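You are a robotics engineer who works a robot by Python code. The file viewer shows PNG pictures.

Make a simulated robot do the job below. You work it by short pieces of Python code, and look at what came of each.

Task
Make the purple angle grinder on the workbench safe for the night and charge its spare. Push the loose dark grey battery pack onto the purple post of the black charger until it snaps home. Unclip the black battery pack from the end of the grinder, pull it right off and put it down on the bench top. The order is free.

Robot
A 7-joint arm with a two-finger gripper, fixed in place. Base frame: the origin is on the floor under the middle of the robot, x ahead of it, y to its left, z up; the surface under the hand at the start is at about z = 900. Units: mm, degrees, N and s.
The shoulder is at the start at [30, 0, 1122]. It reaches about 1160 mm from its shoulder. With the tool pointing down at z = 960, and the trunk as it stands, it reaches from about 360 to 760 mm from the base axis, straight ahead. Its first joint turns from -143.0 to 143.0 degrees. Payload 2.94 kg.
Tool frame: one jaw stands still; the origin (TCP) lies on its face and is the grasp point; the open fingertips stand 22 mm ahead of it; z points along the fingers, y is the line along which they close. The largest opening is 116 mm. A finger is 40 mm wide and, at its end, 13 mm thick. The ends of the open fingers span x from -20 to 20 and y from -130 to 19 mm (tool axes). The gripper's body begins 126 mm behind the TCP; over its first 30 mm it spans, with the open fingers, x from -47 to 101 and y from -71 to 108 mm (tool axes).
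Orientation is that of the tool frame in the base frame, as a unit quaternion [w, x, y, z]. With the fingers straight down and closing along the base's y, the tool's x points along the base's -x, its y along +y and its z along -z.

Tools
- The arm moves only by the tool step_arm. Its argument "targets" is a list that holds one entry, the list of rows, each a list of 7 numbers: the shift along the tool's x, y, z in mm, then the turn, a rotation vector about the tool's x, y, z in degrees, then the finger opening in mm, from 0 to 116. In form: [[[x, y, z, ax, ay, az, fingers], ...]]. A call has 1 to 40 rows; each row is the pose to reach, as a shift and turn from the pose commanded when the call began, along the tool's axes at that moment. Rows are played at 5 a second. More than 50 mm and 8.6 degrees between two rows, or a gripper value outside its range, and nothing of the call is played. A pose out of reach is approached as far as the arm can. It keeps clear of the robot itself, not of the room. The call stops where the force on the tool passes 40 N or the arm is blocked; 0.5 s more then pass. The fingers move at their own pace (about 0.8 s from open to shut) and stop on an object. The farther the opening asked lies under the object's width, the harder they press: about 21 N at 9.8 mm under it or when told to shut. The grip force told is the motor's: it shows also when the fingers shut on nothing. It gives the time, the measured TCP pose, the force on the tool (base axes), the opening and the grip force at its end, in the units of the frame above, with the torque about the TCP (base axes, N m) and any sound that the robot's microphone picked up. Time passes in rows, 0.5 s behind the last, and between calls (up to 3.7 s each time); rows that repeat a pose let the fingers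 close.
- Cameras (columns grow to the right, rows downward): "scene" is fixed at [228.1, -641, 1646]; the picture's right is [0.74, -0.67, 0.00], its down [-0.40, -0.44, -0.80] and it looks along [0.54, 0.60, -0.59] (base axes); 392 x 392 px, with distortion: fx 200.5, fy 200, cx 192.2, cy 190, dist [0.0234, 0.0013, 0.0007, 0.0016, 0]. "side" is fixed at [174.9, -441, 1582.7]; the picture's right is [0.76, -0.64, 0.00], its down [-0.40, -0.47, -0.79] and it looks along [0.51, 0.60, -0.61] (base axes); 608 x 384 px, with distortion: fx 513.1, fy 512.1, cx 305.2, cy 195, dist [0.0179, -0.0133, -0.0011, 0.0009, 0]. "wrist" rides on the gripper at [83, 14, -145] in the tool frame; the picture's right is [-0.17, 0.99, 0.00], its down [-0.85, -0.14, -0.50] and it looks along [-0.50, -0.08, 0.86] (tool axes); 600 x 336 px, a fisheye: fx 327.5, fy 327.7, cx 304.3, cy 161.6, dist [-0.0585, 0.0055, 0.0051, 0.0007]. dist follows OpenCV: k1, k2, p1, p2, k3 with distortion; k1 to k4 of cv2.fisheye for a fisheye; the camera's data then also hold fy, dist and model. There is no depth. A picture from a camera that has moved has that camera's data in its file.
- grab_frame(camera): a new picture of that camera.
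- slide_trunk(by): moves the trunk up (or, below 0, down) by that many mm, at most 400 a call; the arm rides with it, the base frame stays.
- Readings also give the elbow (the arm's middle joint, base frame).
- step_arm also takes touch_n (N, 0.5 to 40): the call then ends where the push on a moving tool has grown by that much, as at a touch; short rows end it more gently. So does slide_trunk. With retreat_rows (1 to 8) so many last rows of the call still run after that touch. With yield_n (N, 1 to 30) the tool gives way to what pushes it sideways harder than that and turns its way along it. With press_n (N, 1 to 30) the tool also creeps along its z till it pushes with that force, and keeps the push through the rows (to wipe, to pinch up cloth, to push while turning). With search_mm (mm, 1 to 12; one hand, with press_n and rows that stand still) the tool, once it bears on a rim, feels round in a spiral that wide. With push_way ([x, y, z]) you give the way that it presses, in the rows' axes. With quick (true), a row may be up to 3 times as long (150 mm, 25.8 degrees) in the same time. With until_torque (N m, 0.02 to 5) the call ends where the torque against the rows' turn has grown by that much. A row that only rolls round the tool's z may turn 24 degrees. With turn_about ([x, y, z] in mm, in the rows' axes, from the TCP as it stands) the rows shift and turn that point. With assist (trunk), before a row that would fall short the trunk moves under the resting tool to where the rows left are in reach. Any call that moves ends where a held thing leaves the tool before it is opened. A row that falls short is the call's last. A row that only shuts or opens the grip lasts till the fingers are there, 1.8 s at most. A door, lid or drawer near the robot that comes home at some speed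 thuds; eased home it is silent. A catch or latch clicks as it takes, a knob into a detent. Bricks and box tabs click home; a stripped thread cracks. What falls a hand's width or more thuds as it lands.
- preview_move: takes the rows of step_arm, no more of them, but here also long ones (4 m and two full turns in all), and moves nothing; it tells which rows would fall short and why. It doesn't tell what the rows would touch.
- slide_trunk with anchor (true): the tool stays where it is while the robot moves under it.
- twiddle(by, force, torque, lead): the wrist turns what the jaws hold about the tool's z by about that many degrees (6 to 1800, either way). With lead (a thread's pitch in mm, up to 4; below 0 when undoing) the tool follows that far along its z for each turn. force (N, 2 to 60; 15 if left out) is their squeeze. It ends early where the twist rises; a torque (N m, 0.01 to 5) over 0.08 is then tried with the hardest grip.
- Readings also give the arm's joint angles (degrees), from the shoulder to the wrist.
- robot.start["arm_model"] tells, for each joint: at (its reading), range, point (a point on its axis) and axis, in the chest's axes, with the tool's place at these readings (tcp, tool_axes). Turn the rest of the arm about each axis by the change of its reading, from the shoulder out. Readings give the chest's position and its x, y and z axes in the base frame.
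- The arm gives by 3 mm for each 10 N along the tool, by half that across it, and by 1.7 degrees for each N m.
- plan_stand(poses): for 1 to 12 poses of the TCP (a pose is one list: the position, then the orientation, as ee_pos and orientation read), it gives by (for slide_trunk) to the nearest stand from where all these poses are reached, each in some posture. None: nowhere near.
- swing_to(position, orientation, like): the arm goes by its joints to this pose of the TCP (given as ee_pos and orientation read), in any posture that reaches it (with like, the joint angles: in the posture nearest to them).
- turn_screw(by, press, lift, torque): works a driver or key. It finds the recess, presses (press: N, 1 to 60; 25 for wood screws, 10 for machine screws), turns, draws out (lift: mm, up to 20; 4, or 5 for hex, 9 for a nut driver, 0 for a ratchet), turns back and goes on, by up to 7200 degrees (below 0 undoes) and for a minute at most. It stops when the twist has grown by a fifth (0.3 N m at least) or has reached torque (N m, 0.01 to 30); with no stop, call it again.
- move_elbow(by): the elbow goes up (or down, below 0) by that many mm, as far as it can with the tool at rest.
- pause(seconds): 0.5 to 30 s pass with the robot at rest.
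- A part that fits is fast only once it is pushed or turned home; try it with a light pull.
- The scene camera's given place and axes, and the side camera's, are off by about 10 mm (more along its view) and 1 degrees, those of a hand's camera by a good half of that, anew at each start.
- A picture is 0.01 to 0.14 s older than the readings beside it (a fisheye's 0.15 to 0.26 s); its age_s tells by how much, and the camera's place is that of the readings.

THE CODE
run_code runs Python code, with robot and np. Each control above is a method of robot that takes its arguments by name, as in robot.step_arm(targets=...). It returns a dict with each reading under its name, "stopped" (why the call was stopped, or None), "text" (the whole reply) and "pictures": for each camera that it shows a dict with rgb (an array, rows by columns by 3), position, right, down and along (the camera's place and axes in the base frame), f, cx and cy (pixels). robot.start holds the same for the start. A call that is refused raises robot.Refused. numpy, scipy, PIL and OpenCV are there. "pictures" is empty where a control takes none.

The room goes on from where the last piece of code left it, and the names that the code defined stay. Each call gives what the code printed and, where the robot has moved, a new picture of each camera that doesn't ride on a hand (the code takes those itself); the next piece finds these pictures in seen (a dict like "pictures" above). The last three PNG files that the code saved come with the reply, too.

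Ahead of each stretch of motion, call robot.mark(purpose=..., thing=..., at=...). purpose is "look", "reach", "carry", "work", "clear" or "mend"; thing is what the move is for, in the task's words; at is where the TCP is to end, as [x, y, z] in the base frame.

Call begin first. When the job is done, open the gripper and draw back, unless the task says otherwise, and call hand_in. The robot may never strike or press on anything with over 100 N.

Request:
begin()

```text
The code runs in /workdir/runs/start0.
time: 0.0
ee_pos: [554.5, -139.1, 1263.9]
orientation: [-0.002, 0.0, 1.0, 0.0]
ft_force: [0.4, 0.1, -0.4]
moment: [-0.03, 0.03, -0.04]
finger_gap: 116.2
finger_force: 0.0
joint angles: [19.3, 10.4, -3.0, 14.1, 5.1, 30.8, -16.0]
elbow: [337.3, -76.3, 1613.8]
trunk travel left (down, up): [-300.0, 190.0]
chest position: [2.3, -0.3, 1204.8]
chest axes: [[1.0, 0.0, -0.0017], [0.0, 1.0, 0.0005], [0.0017, -0.0005, 1.0]]
at 0 s; pictures: scene, side
```

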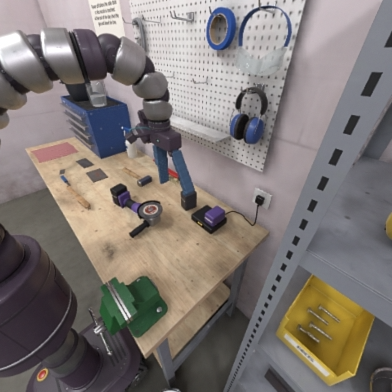

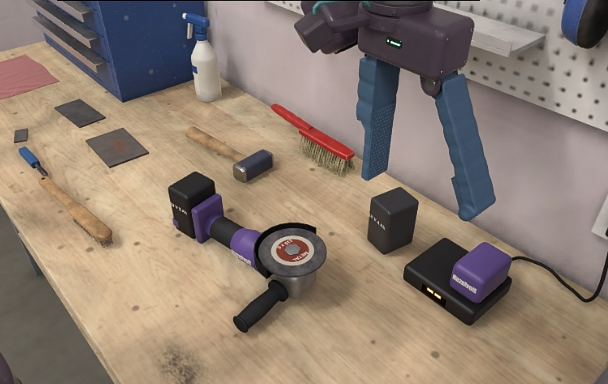

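```python
import cv2, json
from PIL import Image
print(robot.start.keys())
print(robot.start['text'])
print(robot.start['arm_model'])
def save(rgb,name,box=None,s=3):
    im=Image.fromarray(np.asarray(rgb).astype(np.uint8))
    if box: im=im.crop(box)
    im=im.resize((int(im.width*s),int(im.height*s)),Image.LANCZOS); im.save(name)
r=robot.grab_frame(camera='wrist')
print(r.keys(), r['text'])
w0=r['pictures']['wrist']
print({k:v for k,v in w0.items() if k!='rgb'})
s0=robot.start['pictures']['side']; c0=robot.start['pictures']['scene']
print({k:v for k,v in s0.items() if k!='rgb'})
save(w0['rgb'],'w.png',s=2.5)
save(s0['rgb'],'s.png',(140,140,540,360),4)
save(c0['rgb'],'c.png',(90,160,250,260),8)
```

```text
dict_keys(['stopped', 'text', 'time', 'ee_pos', 'orientation', 'ft_force', 'moment', 'finger_gap', 'finger_force', 'joint angles', 'elbow', 'trunk travel left (down, up)', 'chest position', 'chest axes', 'pictures', 'arm_model'])
time: 0.0
ee_pos: [554.5, -139.1, 1263.9]
orientation: [-0.002, 0.0, 1.0, 0.0]
ft_force: [0.4, 0.1, -0.4]
moment: [-0.03, 0.03, -0.04]
finger_gap: 116.2
finger_force: 0.0
joint angles: [19.3, 10.4, -3.0, 14.1, 5.1, 30.8, -16.0]
elbow: [337.3, -76.3, 1613.8]
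trunk travel left (down, up): [-300.0, 190.0]
chest position: [2.3, -0.3, 1204.8]
chest axes: [[1.0, 0.0, -0.0017], [0.0, 1.0, 0.0005], [0.0017, -0.0005, 1.0]]
{'at': [19.3, 10.38, -2.99, 14.1, 5.13, 30.78, -16.0], 'range': [[-141.0, 141.0], [-24.0, 37.0], [-36.0, 36.0], [-17.0, 37.0], [-164.0, 164.0], [-39.0, 39.0], [-172.0, 172.0]], 'point': [[28.0, 0.6, -84.0], [62.1, -11.3, 131.9], [129.5, -31.2, 248.7], [333.0, -75.4, 408.6], [398.4, -94.2, 411.5], [548.3, -137.1, 323.2], [548.4, -137.2, 263.2]], 'axis': [[0.0017, -0.0005, -1.0], [0.9915, 2.8314, 0.0002], [1.6176, -0.5664, -1.0308], [1.1122, 3.8257, -0.3566], [0.9604, -0.2752, 0.0427], [0.8265, 2.8839, 0.0004], [0.002, -0.0004, -1.0]], 'slides': [False, False, False, False, False, False, False], 'tcp': [548.8, -137.3, 60.2], 'tool_axes': [[-1.0, -0.0001, -0.002], [-0.0001, 1.0, -0.0004], [0.002, -0.0004, -1.0]]}
dict_keys(['stopped', 'text', 'taken', 'pictures']) taken
{'position': array([ 469.8, -124.1, 1408. ]), 'right': array([0.1665, 0.9861, 0.0015]), 'down': array([ 0.8528, -0.1447,  0.5017]), 'along': array([ 0.495 , -0.0822, -0.865 ]), 'f': 327.5, 'cx': 304.3, 'cy': 161.6, 'fy': 327.7, 'dist': array([-0.0585,  0.0055,  0.0051,  0.0007]), 'model': 'fisheye', 'age_s': 0.23}
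{'position': array([ 174.9, -441. , 1582.7]), 'right': array([ 0.7643, -0.6448,  0.    ]), 'down': array([-0.3966, -0.4701, -0.7885]), 'along': array([ 0.5085,  0.6027, -0.615 ]), 'f': 513.1, 'cx': 305.2, 'cy': 195.0, 'fy': 512.1, 'dist': array([ 0.0179, -0.0133, -0.0011,  0.0009,  0.    ]), 'model': 'radial', 'age_s': 0.101}
at 0 s; pictures: w.png, s.png, c.png
```

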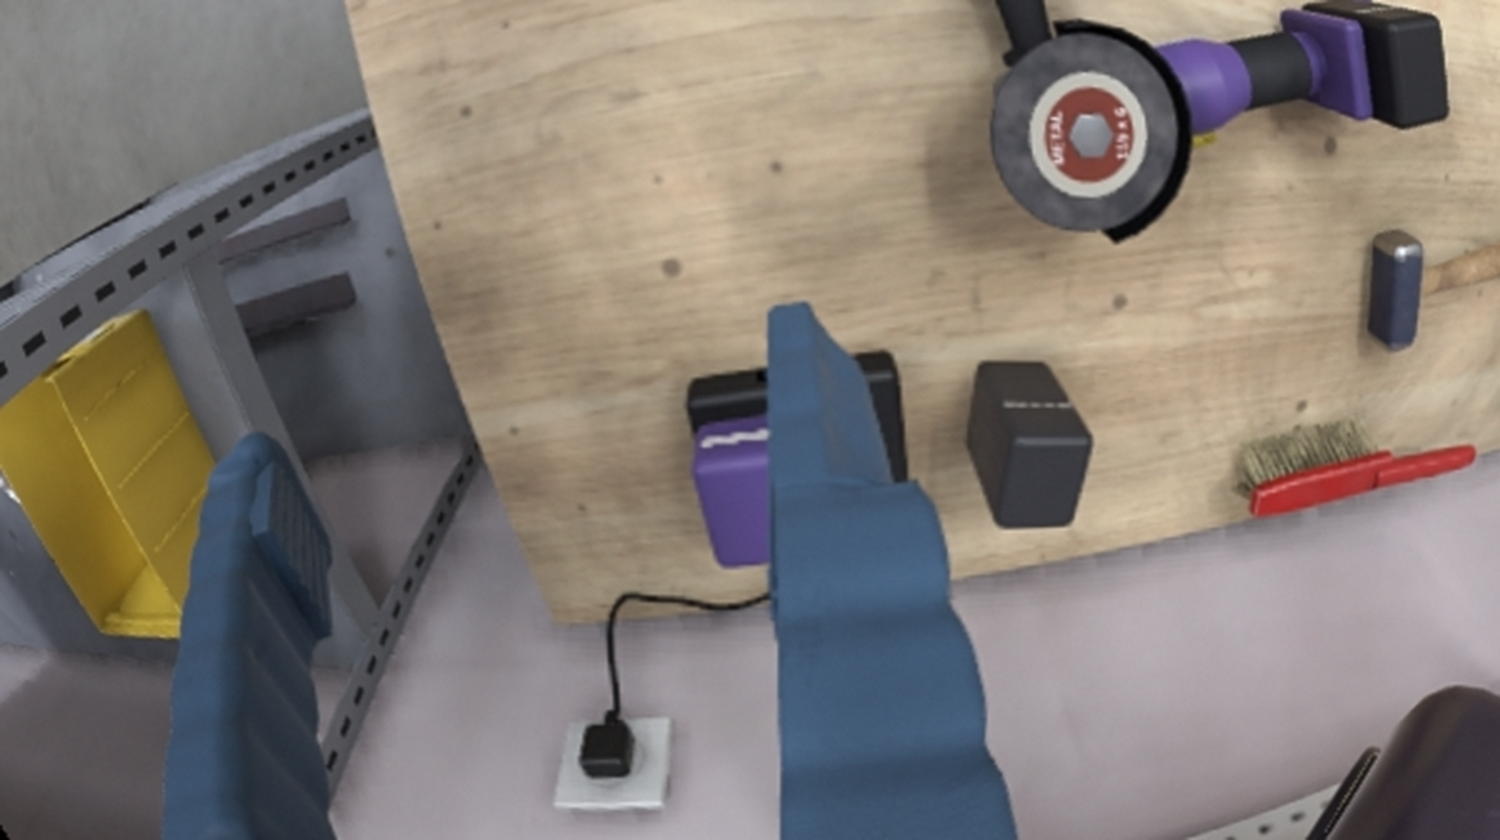

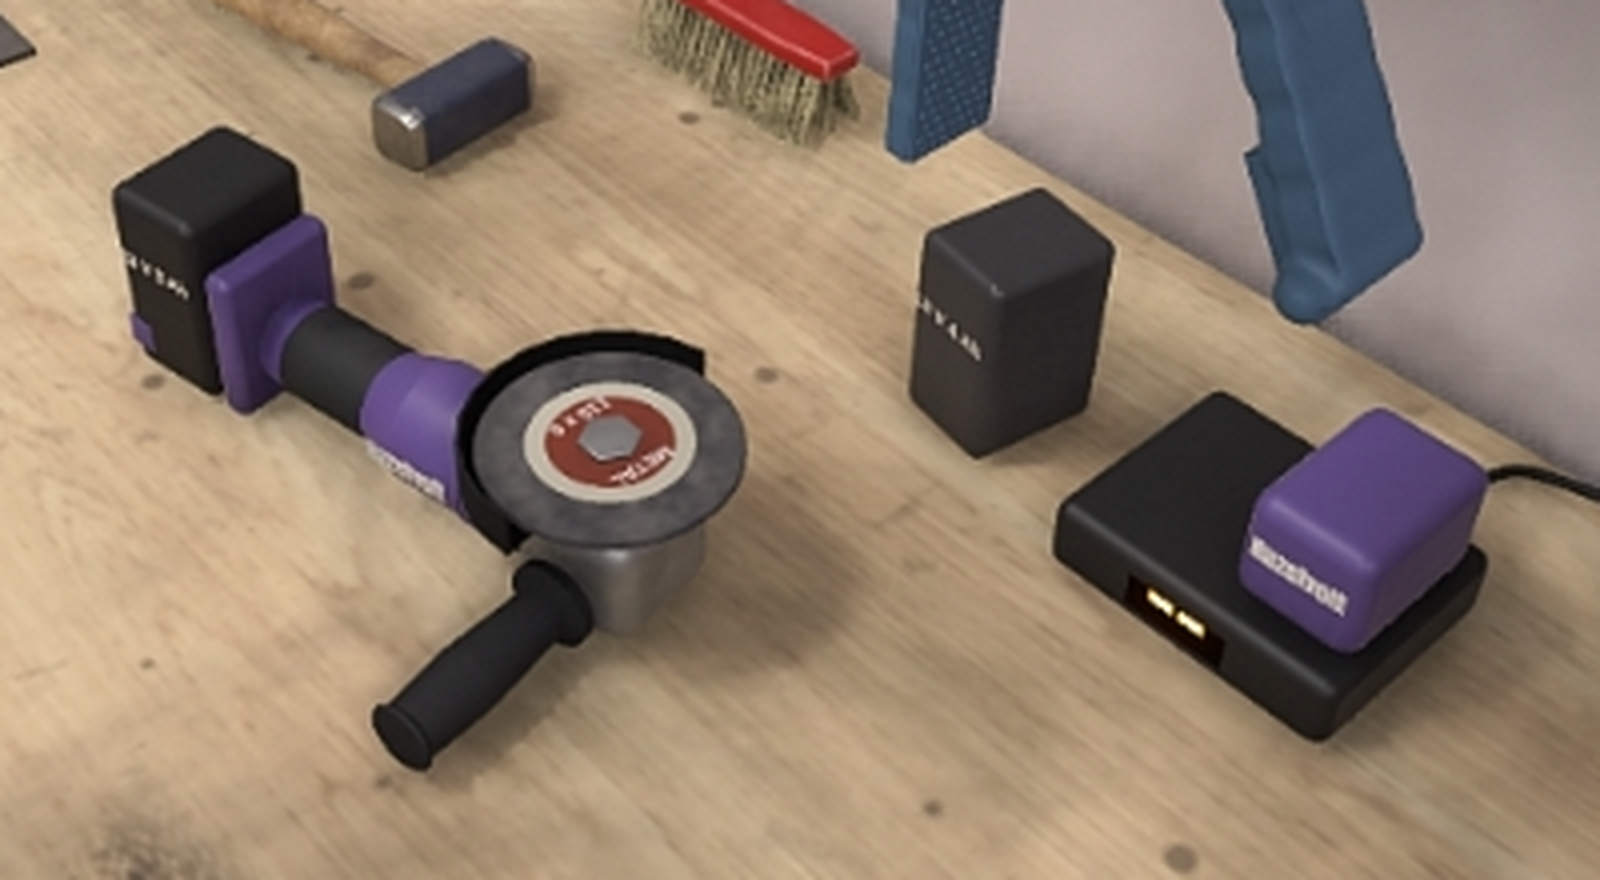

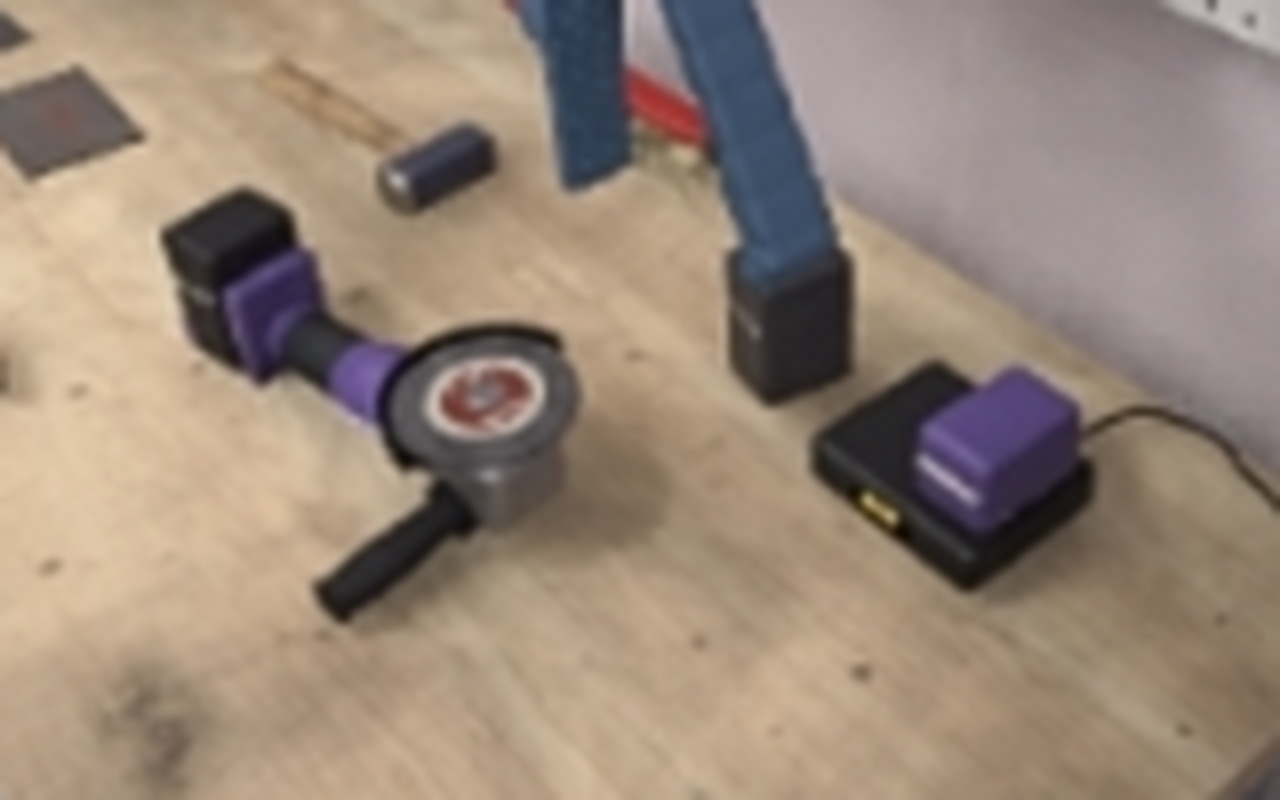

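```python
def avg(cam,n=8):
    ims=[];
    for i in range(n):
        p=robot.grab_frame(camera=cam)['pictures'][cam]; ims.append(p['rgb'].astype(float))
    p=dict(p); p['rgb']=np.mean(ims,0); return p
W0=avg('wrist'); S0=avg('side'); C0=avg('scene')
def gam(a,g=0.55): return 255*(np.clip(a,0,255)/255)**g
def crop(p,box,s,g=0.6,grid=None):
    a=gam(p['rgb'].astype(float),g).astype(np.float32)
    x0,y0,x1,y1=box
    b=cv2.resize(a[y0:y1,x0:x1],None,fx=s,fy=s,interpolation=cv2.INTER_CUBIC)
    b=np.ascontiguousarray(np.clip(b,0,255).astype(np.uint8))
    if grid:
        for x in range((x0//grid+1)*grid,x1,grid):
            X=int((x-x0+0.5)*s); cv2.line(b,(X,0),(X,8),(255,255,0),1); cv2.putText(b,str(x),(X-12,20),0,0.4,(255,0,0),1)
        for y in range((y0//grid+1)*grid,y1,grid):
            Y=int((y-y0+0.5)*s); cv2.line(b,(0,Y),(8,Y),(255,255,0),1); cv2.putText(b,str(y),(10,Y+4),0,0.4,(255,0,0),1)
    return b
def sv(a,n): Image.fromarray(a).save(n)
sv(crop(S0,(155,160,255,260),10,grid=10),'a.png')
sv(crop(W0,(480,0,600,70),12,grid=10),'b.png')
sv(crop(S0,(355,175,525,335),7,grid=10),'c.png')
```

```text
at 0 s; pictures: a.png, b.png, c.png
```

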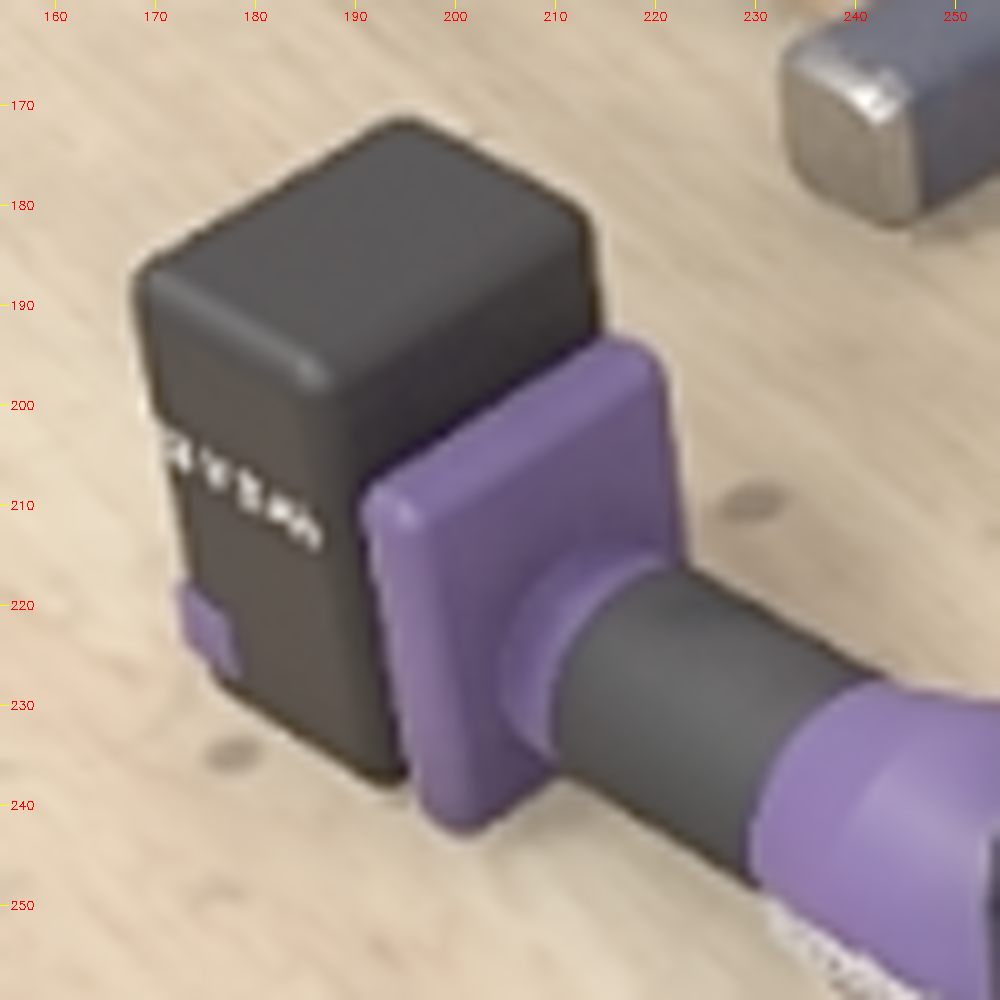

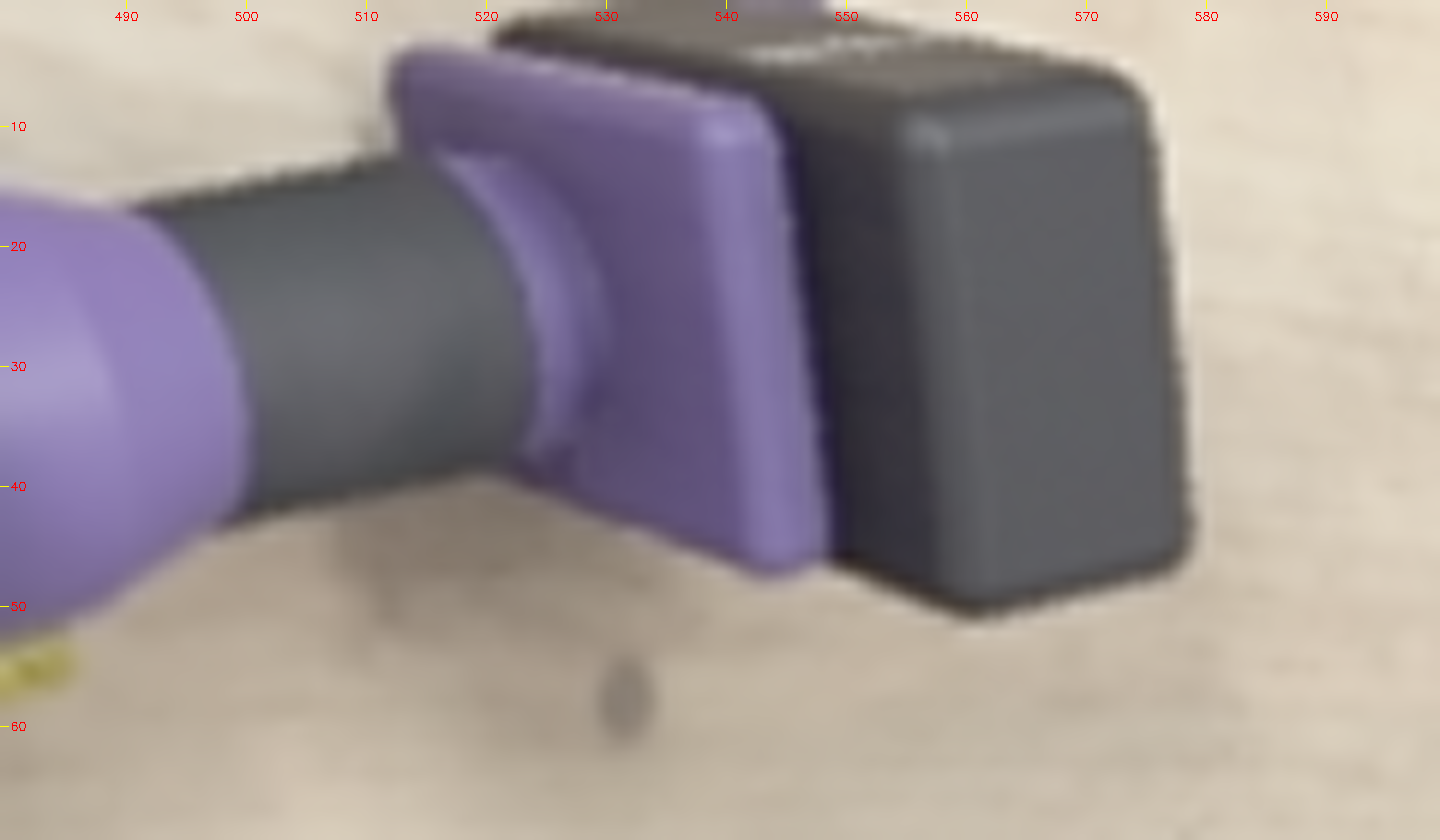

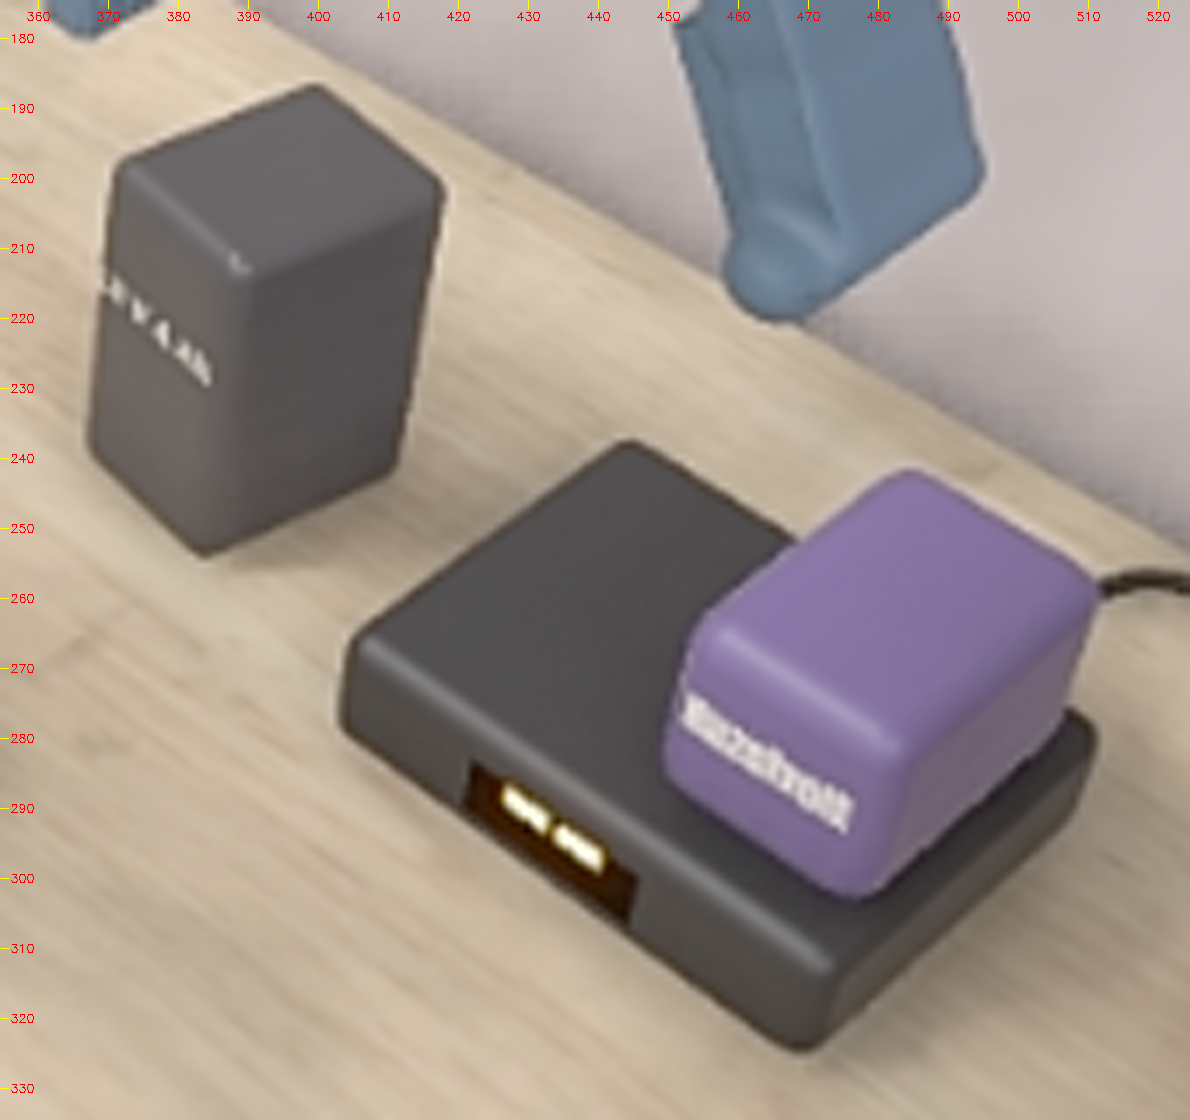

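```python
def camR(p): return np.array([p['right'],p['down'],p['along']],float)
def K(p): return np.array([[p['f'],0,p['cx']],[0,p.get('fy',p['f']),p['cy']],[0,0,1.]])
def ray(p,uv):
    uv=np.array(uv,float).reshape(1,1,2)
    if p['model']=='fisheye': n=cv2.fisheye.undistortPoints(uv,K(p),np.array(p['dist'],float))[0,0]
    else: n=cv2.undistortPoints(uv,K(p),np.array(p['dist'],float))[0,0]
    d=camR(p).T@np.array([n[0],n[1],1.]); return np.array(p['position'],float),d/np.linalg.norm(d)
def proj(p,X):
    X=np.atleast_2d(np.array(X,float)); c=(X-p['position'])@camR(p).T
    if p['model']=='fisheye':
        r=np.hypot(c[:,0],c[:,1]); th=np.arctan2(r,c[:,2]); k=p['dist']
        td=th*(1+k[0]*th**2+k[1]*th**4+k[2]*th**6+k[3]*th**8)
        s=td/np.maximum(r,1e-9)
        return np.c_[p['f']*c[:,0]*s+p['cx'],p['fy']*c[:,1]*s+p['cy']]
    return cv2.projectPoints(c.reshape(-1,1,3),np.zeros(3),np.zeros(3),K(p),np.array(p['dist'],float))[0][:,0]
def onz(p,uv,z):
    o,d=ray(p,uv); return o+d*(z-o[2])/d[2]
def tri(*obs):
    A=np.zeros((3,3));b=np.zeros(3);rs=[]
    for p,uv in obs:
        o,d=ray(p,uv);M=np.eye(3)-np.outer(d,d);A+=M;b+=M@o;rs.append((o,M))
    X=np.linalg.solve(A,b); return X.round(1),[round(float(np.linalg.norm(M@(X-o))),1) for o,M in rs]
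np.set_printoptions(suppress=True,precision=2)
sv(crop(W0,(260,125,450,240),7,grid=10),'a.png')
sv(crop(C0,(100,175,235,245),10,grid=10),'b.png')
print('nut',tri((S0,(292.3,249)),(W0,(436,53.8))))
print('knot',tri((S0,(331.3,233.2)),(W0,(447.5,120.3))))
print('knot',tri((S0,(229.6,209.7)),(W0,(531.7,57.5))))
print('knot',tri((S0,(434.8,354.2)),(W0,(268.3,106.5))))
print('knot',tri((S0,(372.8,341.4)),(W0,(310,66.3))))
print('knot',tri((S0,(311.8,169)),(W0,(520.3,161.8))))
print('black top',tri((S0,(186.5,197.5)),(W0,(557,10.5))))
print('grey top',tri((S0,(389,212.5)),(W0,(406.8,176))))
```

```text
nut (array([572.1,  54.4, 969.3]), [6.3, 6.3])
knot (array([720. , 110.1, 882.9]), [8.4, 8.4])
knot (array([618.7, 340.6, 848.9]), [4.8, 4.8])
knot (array([ 640.2, -209.9,  900.6]), [6.6, 6.6])
knot (array([ 585.9, -130.8,  896.2]), [6.6, 6.6])
knot (array([866.4, 337.9, 852.9]), [9.9, 9.9])
black top (array([503. , 303.9, 967. ]), [0.5, 0.5])
grey top (array([ 740.5,  -10.6, 1007.4]), [8.6, 8.6])
at 0 s; pictures: a.png, b.png
```

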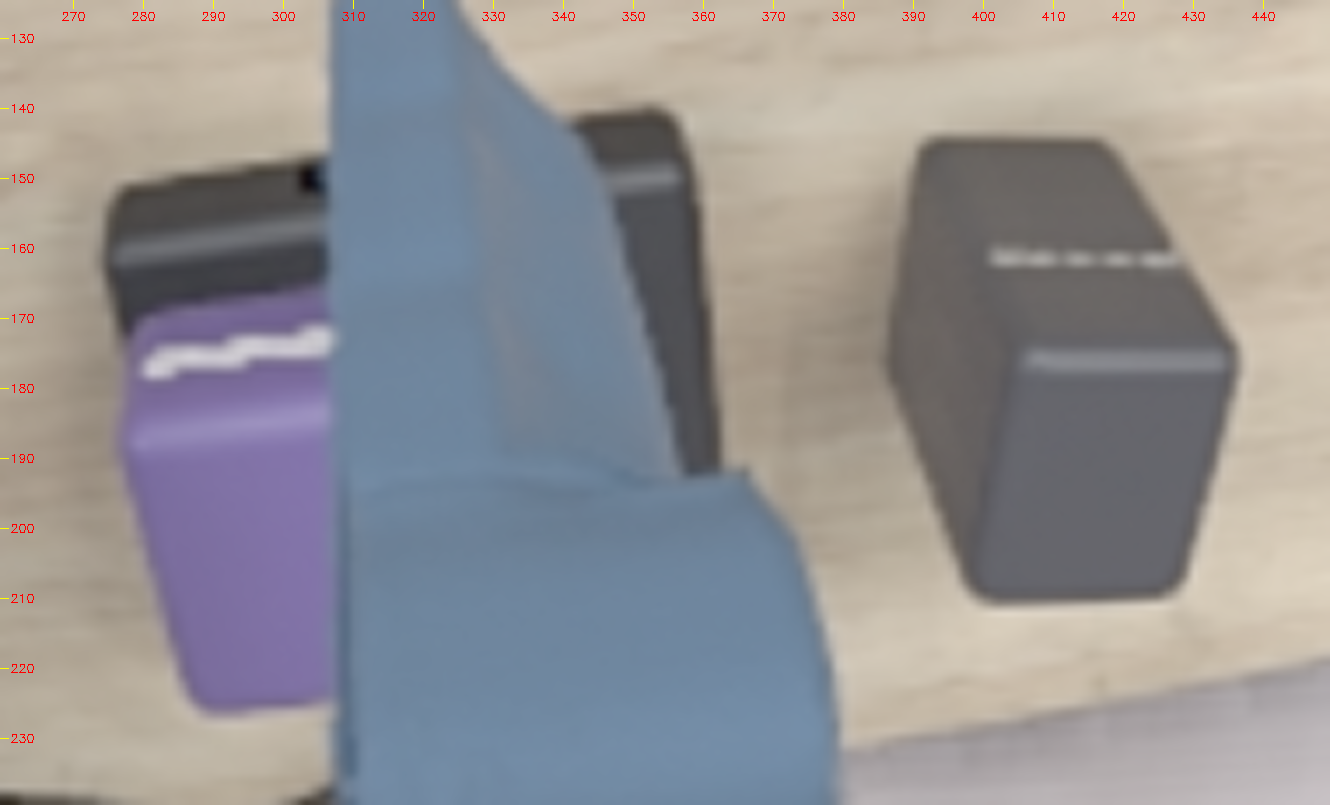

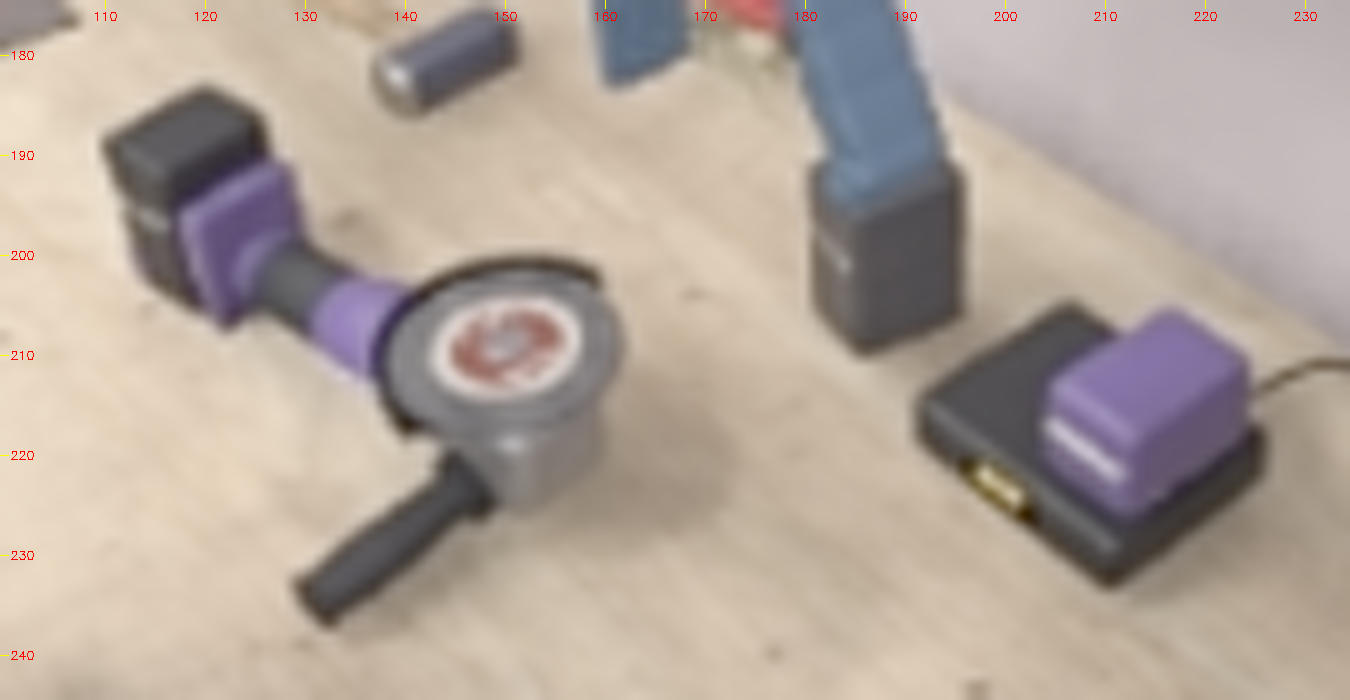

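```python
for n,a,b in [('k',(331.3,233.2),(447.5,120.3)),('k',(229.6,209.7),(531.7,57.5)),('k',(434.8,354.2),(268.3,106.5)),('k',(372.8,341.4),(310,66.3)),('k',(311.8,169),(520.3,161.8)),
   ('grey b -x-y',(383.7,254.5),(391,144)),('grey b -x+y',(366.5,239),(418,144.3)),('grey b +x-y',(411.5,241),(386,177)),('chg -x-y',(469,326),(275.5,151.5)),('chg -x+y',(402.5,278),(356,139.5))]:
    print(n,onz(S0,a,900),onz(W0,b,900))
print('wall',onz(S0,(410,185),900),onz(S0,(520,250),900),onz(W0,(381,231.5),900),onz(W0,(449,219),900),onz(W0,(223,250),900))
for z in (990,1000,1010):
    print(z,'black',[onz(S0,u,z)[:2] for u in [(167.5,186.5),(187,198),(214,180.5),(194.5,170.5)]])
    print(z,'blackW',[onz(W0,u,z)[:2] for u in [(575,6),(556,9),(560,51.5),(579.5,46.5)]])
    print(z,'grey',[onz(S0,u,z)[:2] for u in [(370.5,197.7),(389.5,213.5),(418.5,201),(399.7,186)]])
    print(z,'greyW',[onz(W0,u,z)[:2] for u in [(437,175.5),(405,175),(398,211),(428.5,210)]])
print('black bottom',onz(S0,(193,239),900),onz(S0,(176,228),900),onz(S0,(201,243.5),900))
print('tips',proj(S0,[[534.5,-139.1,1241.9],[574.5,-139.1,1241.9],[534.5,-126.1,1241.9]]))
sv(crop(C0,(0,0,392,392),3,g=0.8,grid=20),'a.png')
sv(crop(S0,(280,0,608,230),4,g=0.8,grid=20),'b.png')
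```

```text
k [699.51 100.89 900.  ] [718.67  97.93 900.  ]
k [586.55 291.54 900.  ] [606.9  293.43 900.  ]
k [ 633.83 -207.21  900.  ] [ 646.47 -213.65  900.  ]
k [ 577.68 -129.29  900.  ] [ 590.5  -134.55  900.  ]
k [814.24 293.11 900.  ] [840.07 293.32 900.  ]
grey b -x-y [734.58  -6.66 900.  ] [750.59 -13.31 900.  ]
grey b -x+y [740.55  44.3  900.  ] [759.26  38.62 900.  ]
grey b +x-y [803.08 -15.85 900.  ] [819.62 -25.43 900.  ]
chg -x-y [ 718.9  -208.95  900.  ] [ 731.65 -219.13  900.  ]
chg -x+y [716.3  -69.24 900.  ] [731.66 -75.97 900.  ]
wall [940.1  105.84 900.  ] [ 940.71 -164.46  900.  ] [958.82 -39.01 900.  ] [959.64 120.15 900.  ] [ 958.08 -392.76  900.  ]
990 black [array([480.16, 330.33]), array([490.67, 274.85]), array([558.78, 289.57]), array([547.15, 343.55])]
990 blackW [array([489.09, 330.84]), array([499.09, 278.43]), array([571.82, 289.85]), array([561.24, 345.92])]
990 grey [array([752.71,  55.05]), array([745.63,   0.99]), array([813.27,  -9.02]), array([821.69,  44.37])]
990 greyW [array([770.79,  44.34]), array([759.55, -11.63]), array([830.96, -23.35]), array([841.17,  33.16])]
1000 black [array([475.01, 317.31]), array([485.34, 262.77]), array([552.3 , 277.25]), array([540.87, 330.31])]
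1000 blackW [array([488.63, 319.96]), array([498.39, 268.8 ]), array([569.38, 279.94]), array([559.06, 334.68])]
1000 grey [array([742.96,  46.68]), array([736.  ,  -6.46]), array([802.5, -16.3]), array([810.78,  36.18])]
1000 greyW [array([763.59,  40.31]), array([752.61, -14.33]), array([822.32, -25.76]), array([832.29,  29.39])]
1010 black [array([469.86, 304.3 ]), array([480.02, 250.7 ]), array([545.82, 264.92]), array([534.59, 317.08])]
1010 blackW [array([488.16, 309.07]), array([497.69, 259.17]), array([566.94, 270.04]), array([556.87, 323.43])]
1010 grey [array([733.21,  38.31]), array([726.37, -13.92]), array([791.73, -23.59]), array([799.87,  27.99])]
1010 greyW [array([756.39,  36.28]), array([745.68, -17.02]), array([813.68, -28.17]), array([823.4 ,  25.63])]
black bottom [482.17 262.2  900.  ] [472.79 312.3  900.  ] [487.42 241.11 900.  ]
tips [[376.88 180.88]
 [400.87 167.67]
 [368.51 175.69]]
at 0 s; pictures: a.png, b.png
```

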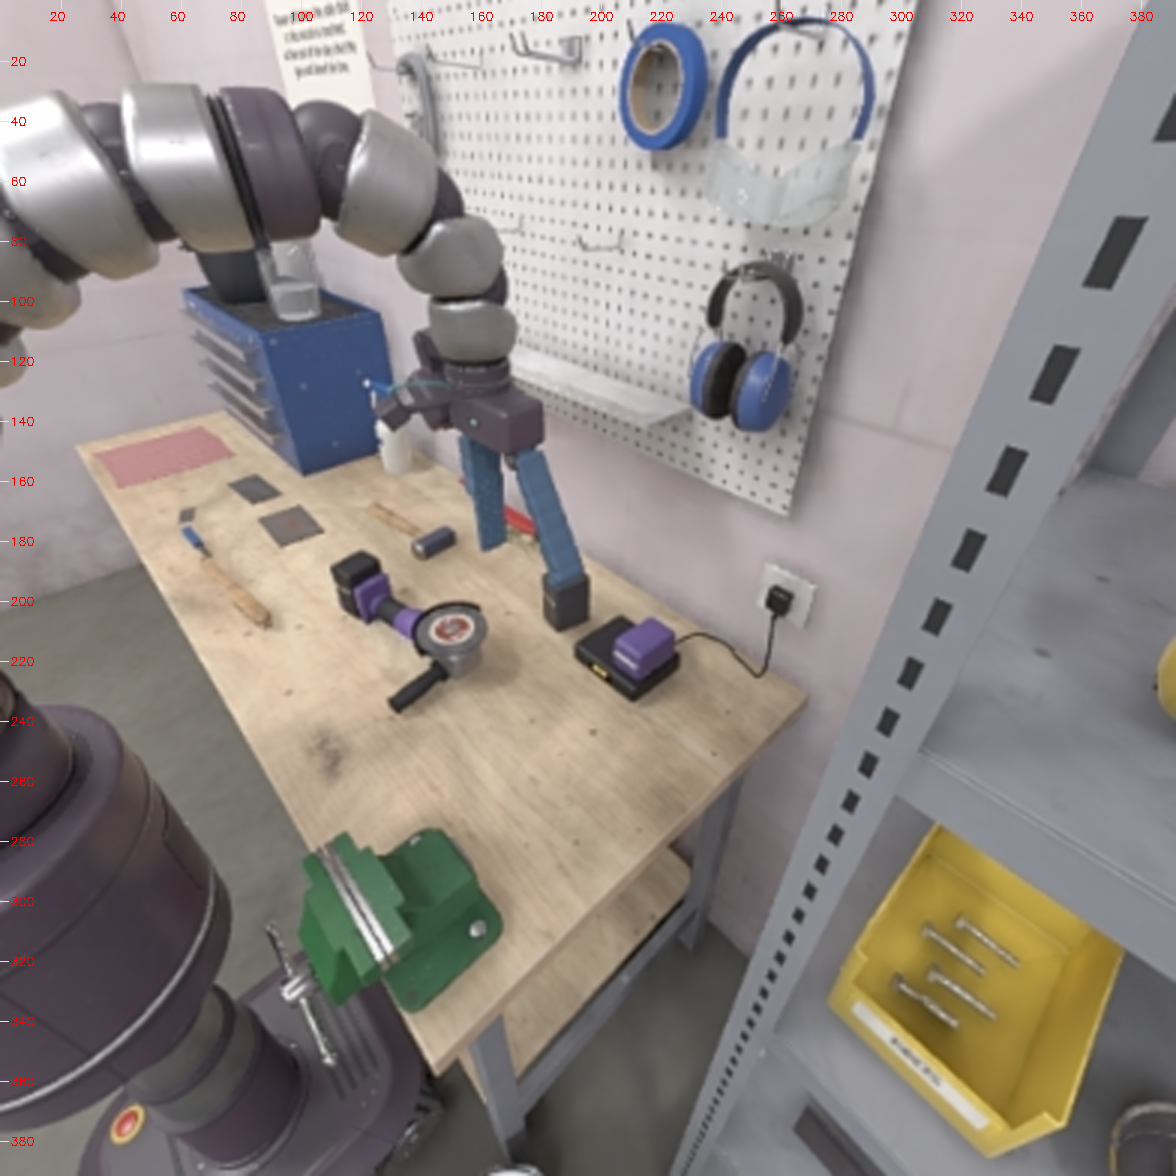

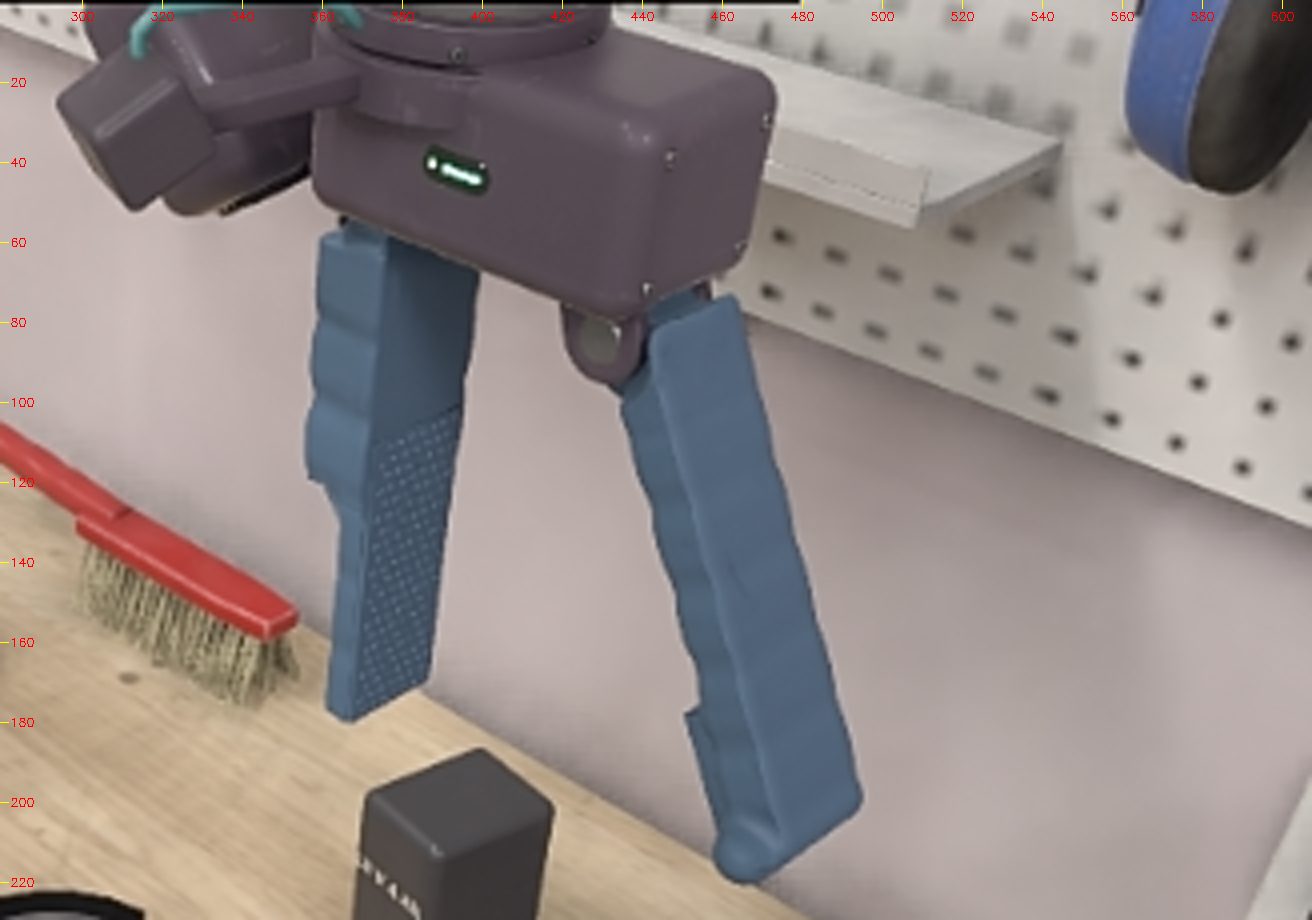

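```python
from scipy.spatial.transform import Rotation as Ro, Slerp
def q2R(q): return Ro.from_quat([q[1],q[2],q[3],q[0]]).as_matrix()
def R2q(R):
    q=Ro.from_matrix(R).as_quat(); return [float(q[3]),float(q[0]),float(q[1]),float(q[2])]
def Rdown(az):  # az: azimuth of tool x
    a=np.radians(az); x=np.array([np.cos(a),np.sin(a),0]); z=np.array([0,0,-1.]); return np.c_[x,np.cross(z,x),z]
P0=np.array(robot.start['ee_pos'],float); R0=q2R(robot.start['orientation'])
camT=R0.T@(W0['position']-P0); camA=camR(W0)@R0
print(camT,camA)
def wcam(P,R):
    p=dict(W0); p['position']=P+R@camT; A=camA@R.T; p['right'],p['down'],p['along']=A; return p
def onplane(p,uv,X0,n):
    o,d=ray(p,uv); n=np.array(n,float); return o+d*((np.array(X0)-o)@n)/(d@n)
ref=onplane(S0,(367.5,180),[528,0,0],[1,0,0])
for n,u in [('pivot',(429,86)),('jawroot in',(434.5,100)),('pad top',(450.5,178)),('pad bottom',(458,208)),('tip',(466,220)),('fix root',(376,58))]:
    print(n,onplane(S0,u,[528,0,0],[1,0,0])-ref)
P1=np.array([568,315,1130.])
for f in (0.4,0.5,0.6,0.7,0.8,0.9,1):
    c=wcam(P0+(P1-P0)*f,Rdown(180-80*f))
    print(f,c['position'],proj(c,[[745,-158,950],[825,-158,950],[790,33,950],[523,328,950]]).round().tolist())
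```

```text
[  85.28   15.   -143.76] [[-0.17  0.99 -0.  ]
 [-0.85 -0.14 -0.51]
 [-0.5  -0.08  0.86]]
pivot [  0.   -61.22 137.47]
jawroot in [  0.   -69.38 126.99]
pad top [   0.   -101.35   59.1 ]
pad bottom [   0.   -115.84   31.98]
tip [   0.   -126.71   24.12]
fix root [  0.     3.71 142.47]
0.4 [ 495.53  100.45 1354.1 ] [[287.0, 226.0], [318.0, 251.0], [399.0, 178.0], [451.0, -86.0]]
0.5 [ 505.57  154.25 1340.71] [[292.0, 246.0], [327.0, 266.0], [395.0, 189.0], [409.0, -91.0]]
0.6 [ 516.69  206.77 1327.32] [[302.0, 266.0], [339.0, 281.0], [395.0, 203.0], [366.0, -84.0]]
0.7 [ 528.7   257.85 1313.93] [[318.0, 285.0], [356.0, 294.0], [400.0, 218.0], [326.0, -64.0]]
0.8 [ 541.4   307.4  1300.54] [[338.0, 301.0], [377.0, 306.0], [409.0, 234.0], [292.0, -31.0]]
0.9 [ 554.56  355.33 1287.15] [[363.0, 315.0], [401.0, 314.0], [423.0, 248.0], [269.0, 12.0]]
1 [ 567.96  401.58 1273.76] [[392.0, 324.0], [428.0, 320.0], [441.0, 259.0], [259.0, 62.0]]
at 0 s; pictures: none, as the robot has not moved
```

```python
state={'r':robot.start}
def pose(r=None):
    r=r or state['r']; return np.array(r['ee_pos'],float),q2R(r['orientation'])
def rows_for(poses,base=None):
    P,R=base or pose(); out=[]
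    for p,Rt,g in poses:
        out.append([*map(float,R.T@(np.array(p)-P)),*map(float,Ro.from_matrix(R.T@Rt).as_rotvec(degrees=True)),float(g)])
    return out
def path(pts,Rt,g0,g1,vmax=38,wmax=7,n=None):
    P,R=pose(); pts=[P]+[np.array(p,float) for p in pts]
    def bez(t):
        q=pts
        while len(q)>1: q=[a*(1-t)+b*t for a,b in zip(q[:-1],q[1:])]
        return q[0]
    T=np.linspace(0,1,200); C=np.array([bez(t) for t in T]); L=np.r_[0,np.cumsum(np.linalg.norm(np.diff(C,axis=0),axis=1))]
    ang=np.degrees(Ro.from_matrix(R.T@Rt).magnitude())
    n=n or max(2,int(np.ceil(1.5*max(L[-1]/vmax,ang/wmax))))
    sl=Slerp([0,1],Ro.from_matrix([R,Rt])); out=[]
    for i in range(1,n+1):
        u=i/n; s=3*u*u-2*u**3
        out.append((bez(np.interp(s*L[-1],L,T)) if L[-1]>1e-6 else P,sl(min(1,s)).as_matrix(),g0+(g1-g0)*s))
    return out
def show(r):
    print(r['text']); 
def run(poses,**kw):
    r=robot.step_arm(targets=[rows_for(poses)],**kw); state['r']=r; show(r); return r
views={'W0':(W0,P0,R0)}
def snap(name,n=6):
    p=avg('wrist',n); P,R=pose(); views[name]=(p,P,R); return p
Pm=P0+(P1-P0)*0.5
c=wcam(Pm,Rdown(156)); print(proj(c,[[745,-158,950],[825,-158,950],[790,33,950]]))
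pp=path([Pm],Rdown(156),116,116)
print(robot.preview_move(targets=[rows_for(pp+[(P1,Rdown(100),116)])])['text'])
robot.mark(purpose='reach',thing='black battery pack on the grinder',at=[568,315,1130])
run(pp)
W1=snap('W1')
sv(crop(W1,(0,0,600,336),2.5,g=0.8,grid=50),'a.png')
sv(crop(W1,(190,150,400,290),7,g=0.6,grid=10),'b.png')
```

```text
[[241.55 237.76]
 [270.52 264.75]
 [356.12 206.04]]
every row is in reach
time: 3.1
ee_pos: [556.8, 89.7, 1195.8]
orientation: [0.002, 0.207, 0.978, 0.001]
ft_force: [-0.5, -0.4, 0.2]
moment: [-0.05, 0.0, 0.01]
finger_gap: 116.2
finger_force: 0.1
joint angles: [5.1, 9.9, -11.6, 17.2, 20.3, 26.6, 27.1]
elbow: [342.2, 74.1, 1585.2]
joints allow a turn about the tool's z of: [140.0, -210.0]
trunk travel left (down, up): [-300.0, 190.0]
chest position: [0.9, -0.5, 1205.6]
chest axes: [[1.0, 0.0, -0.0016], [0.0, 1.0, -0.0003], [0.0016, 0.0003, 1.0]]
at 3 s; pictures: scene, side, a.png, b.png
```

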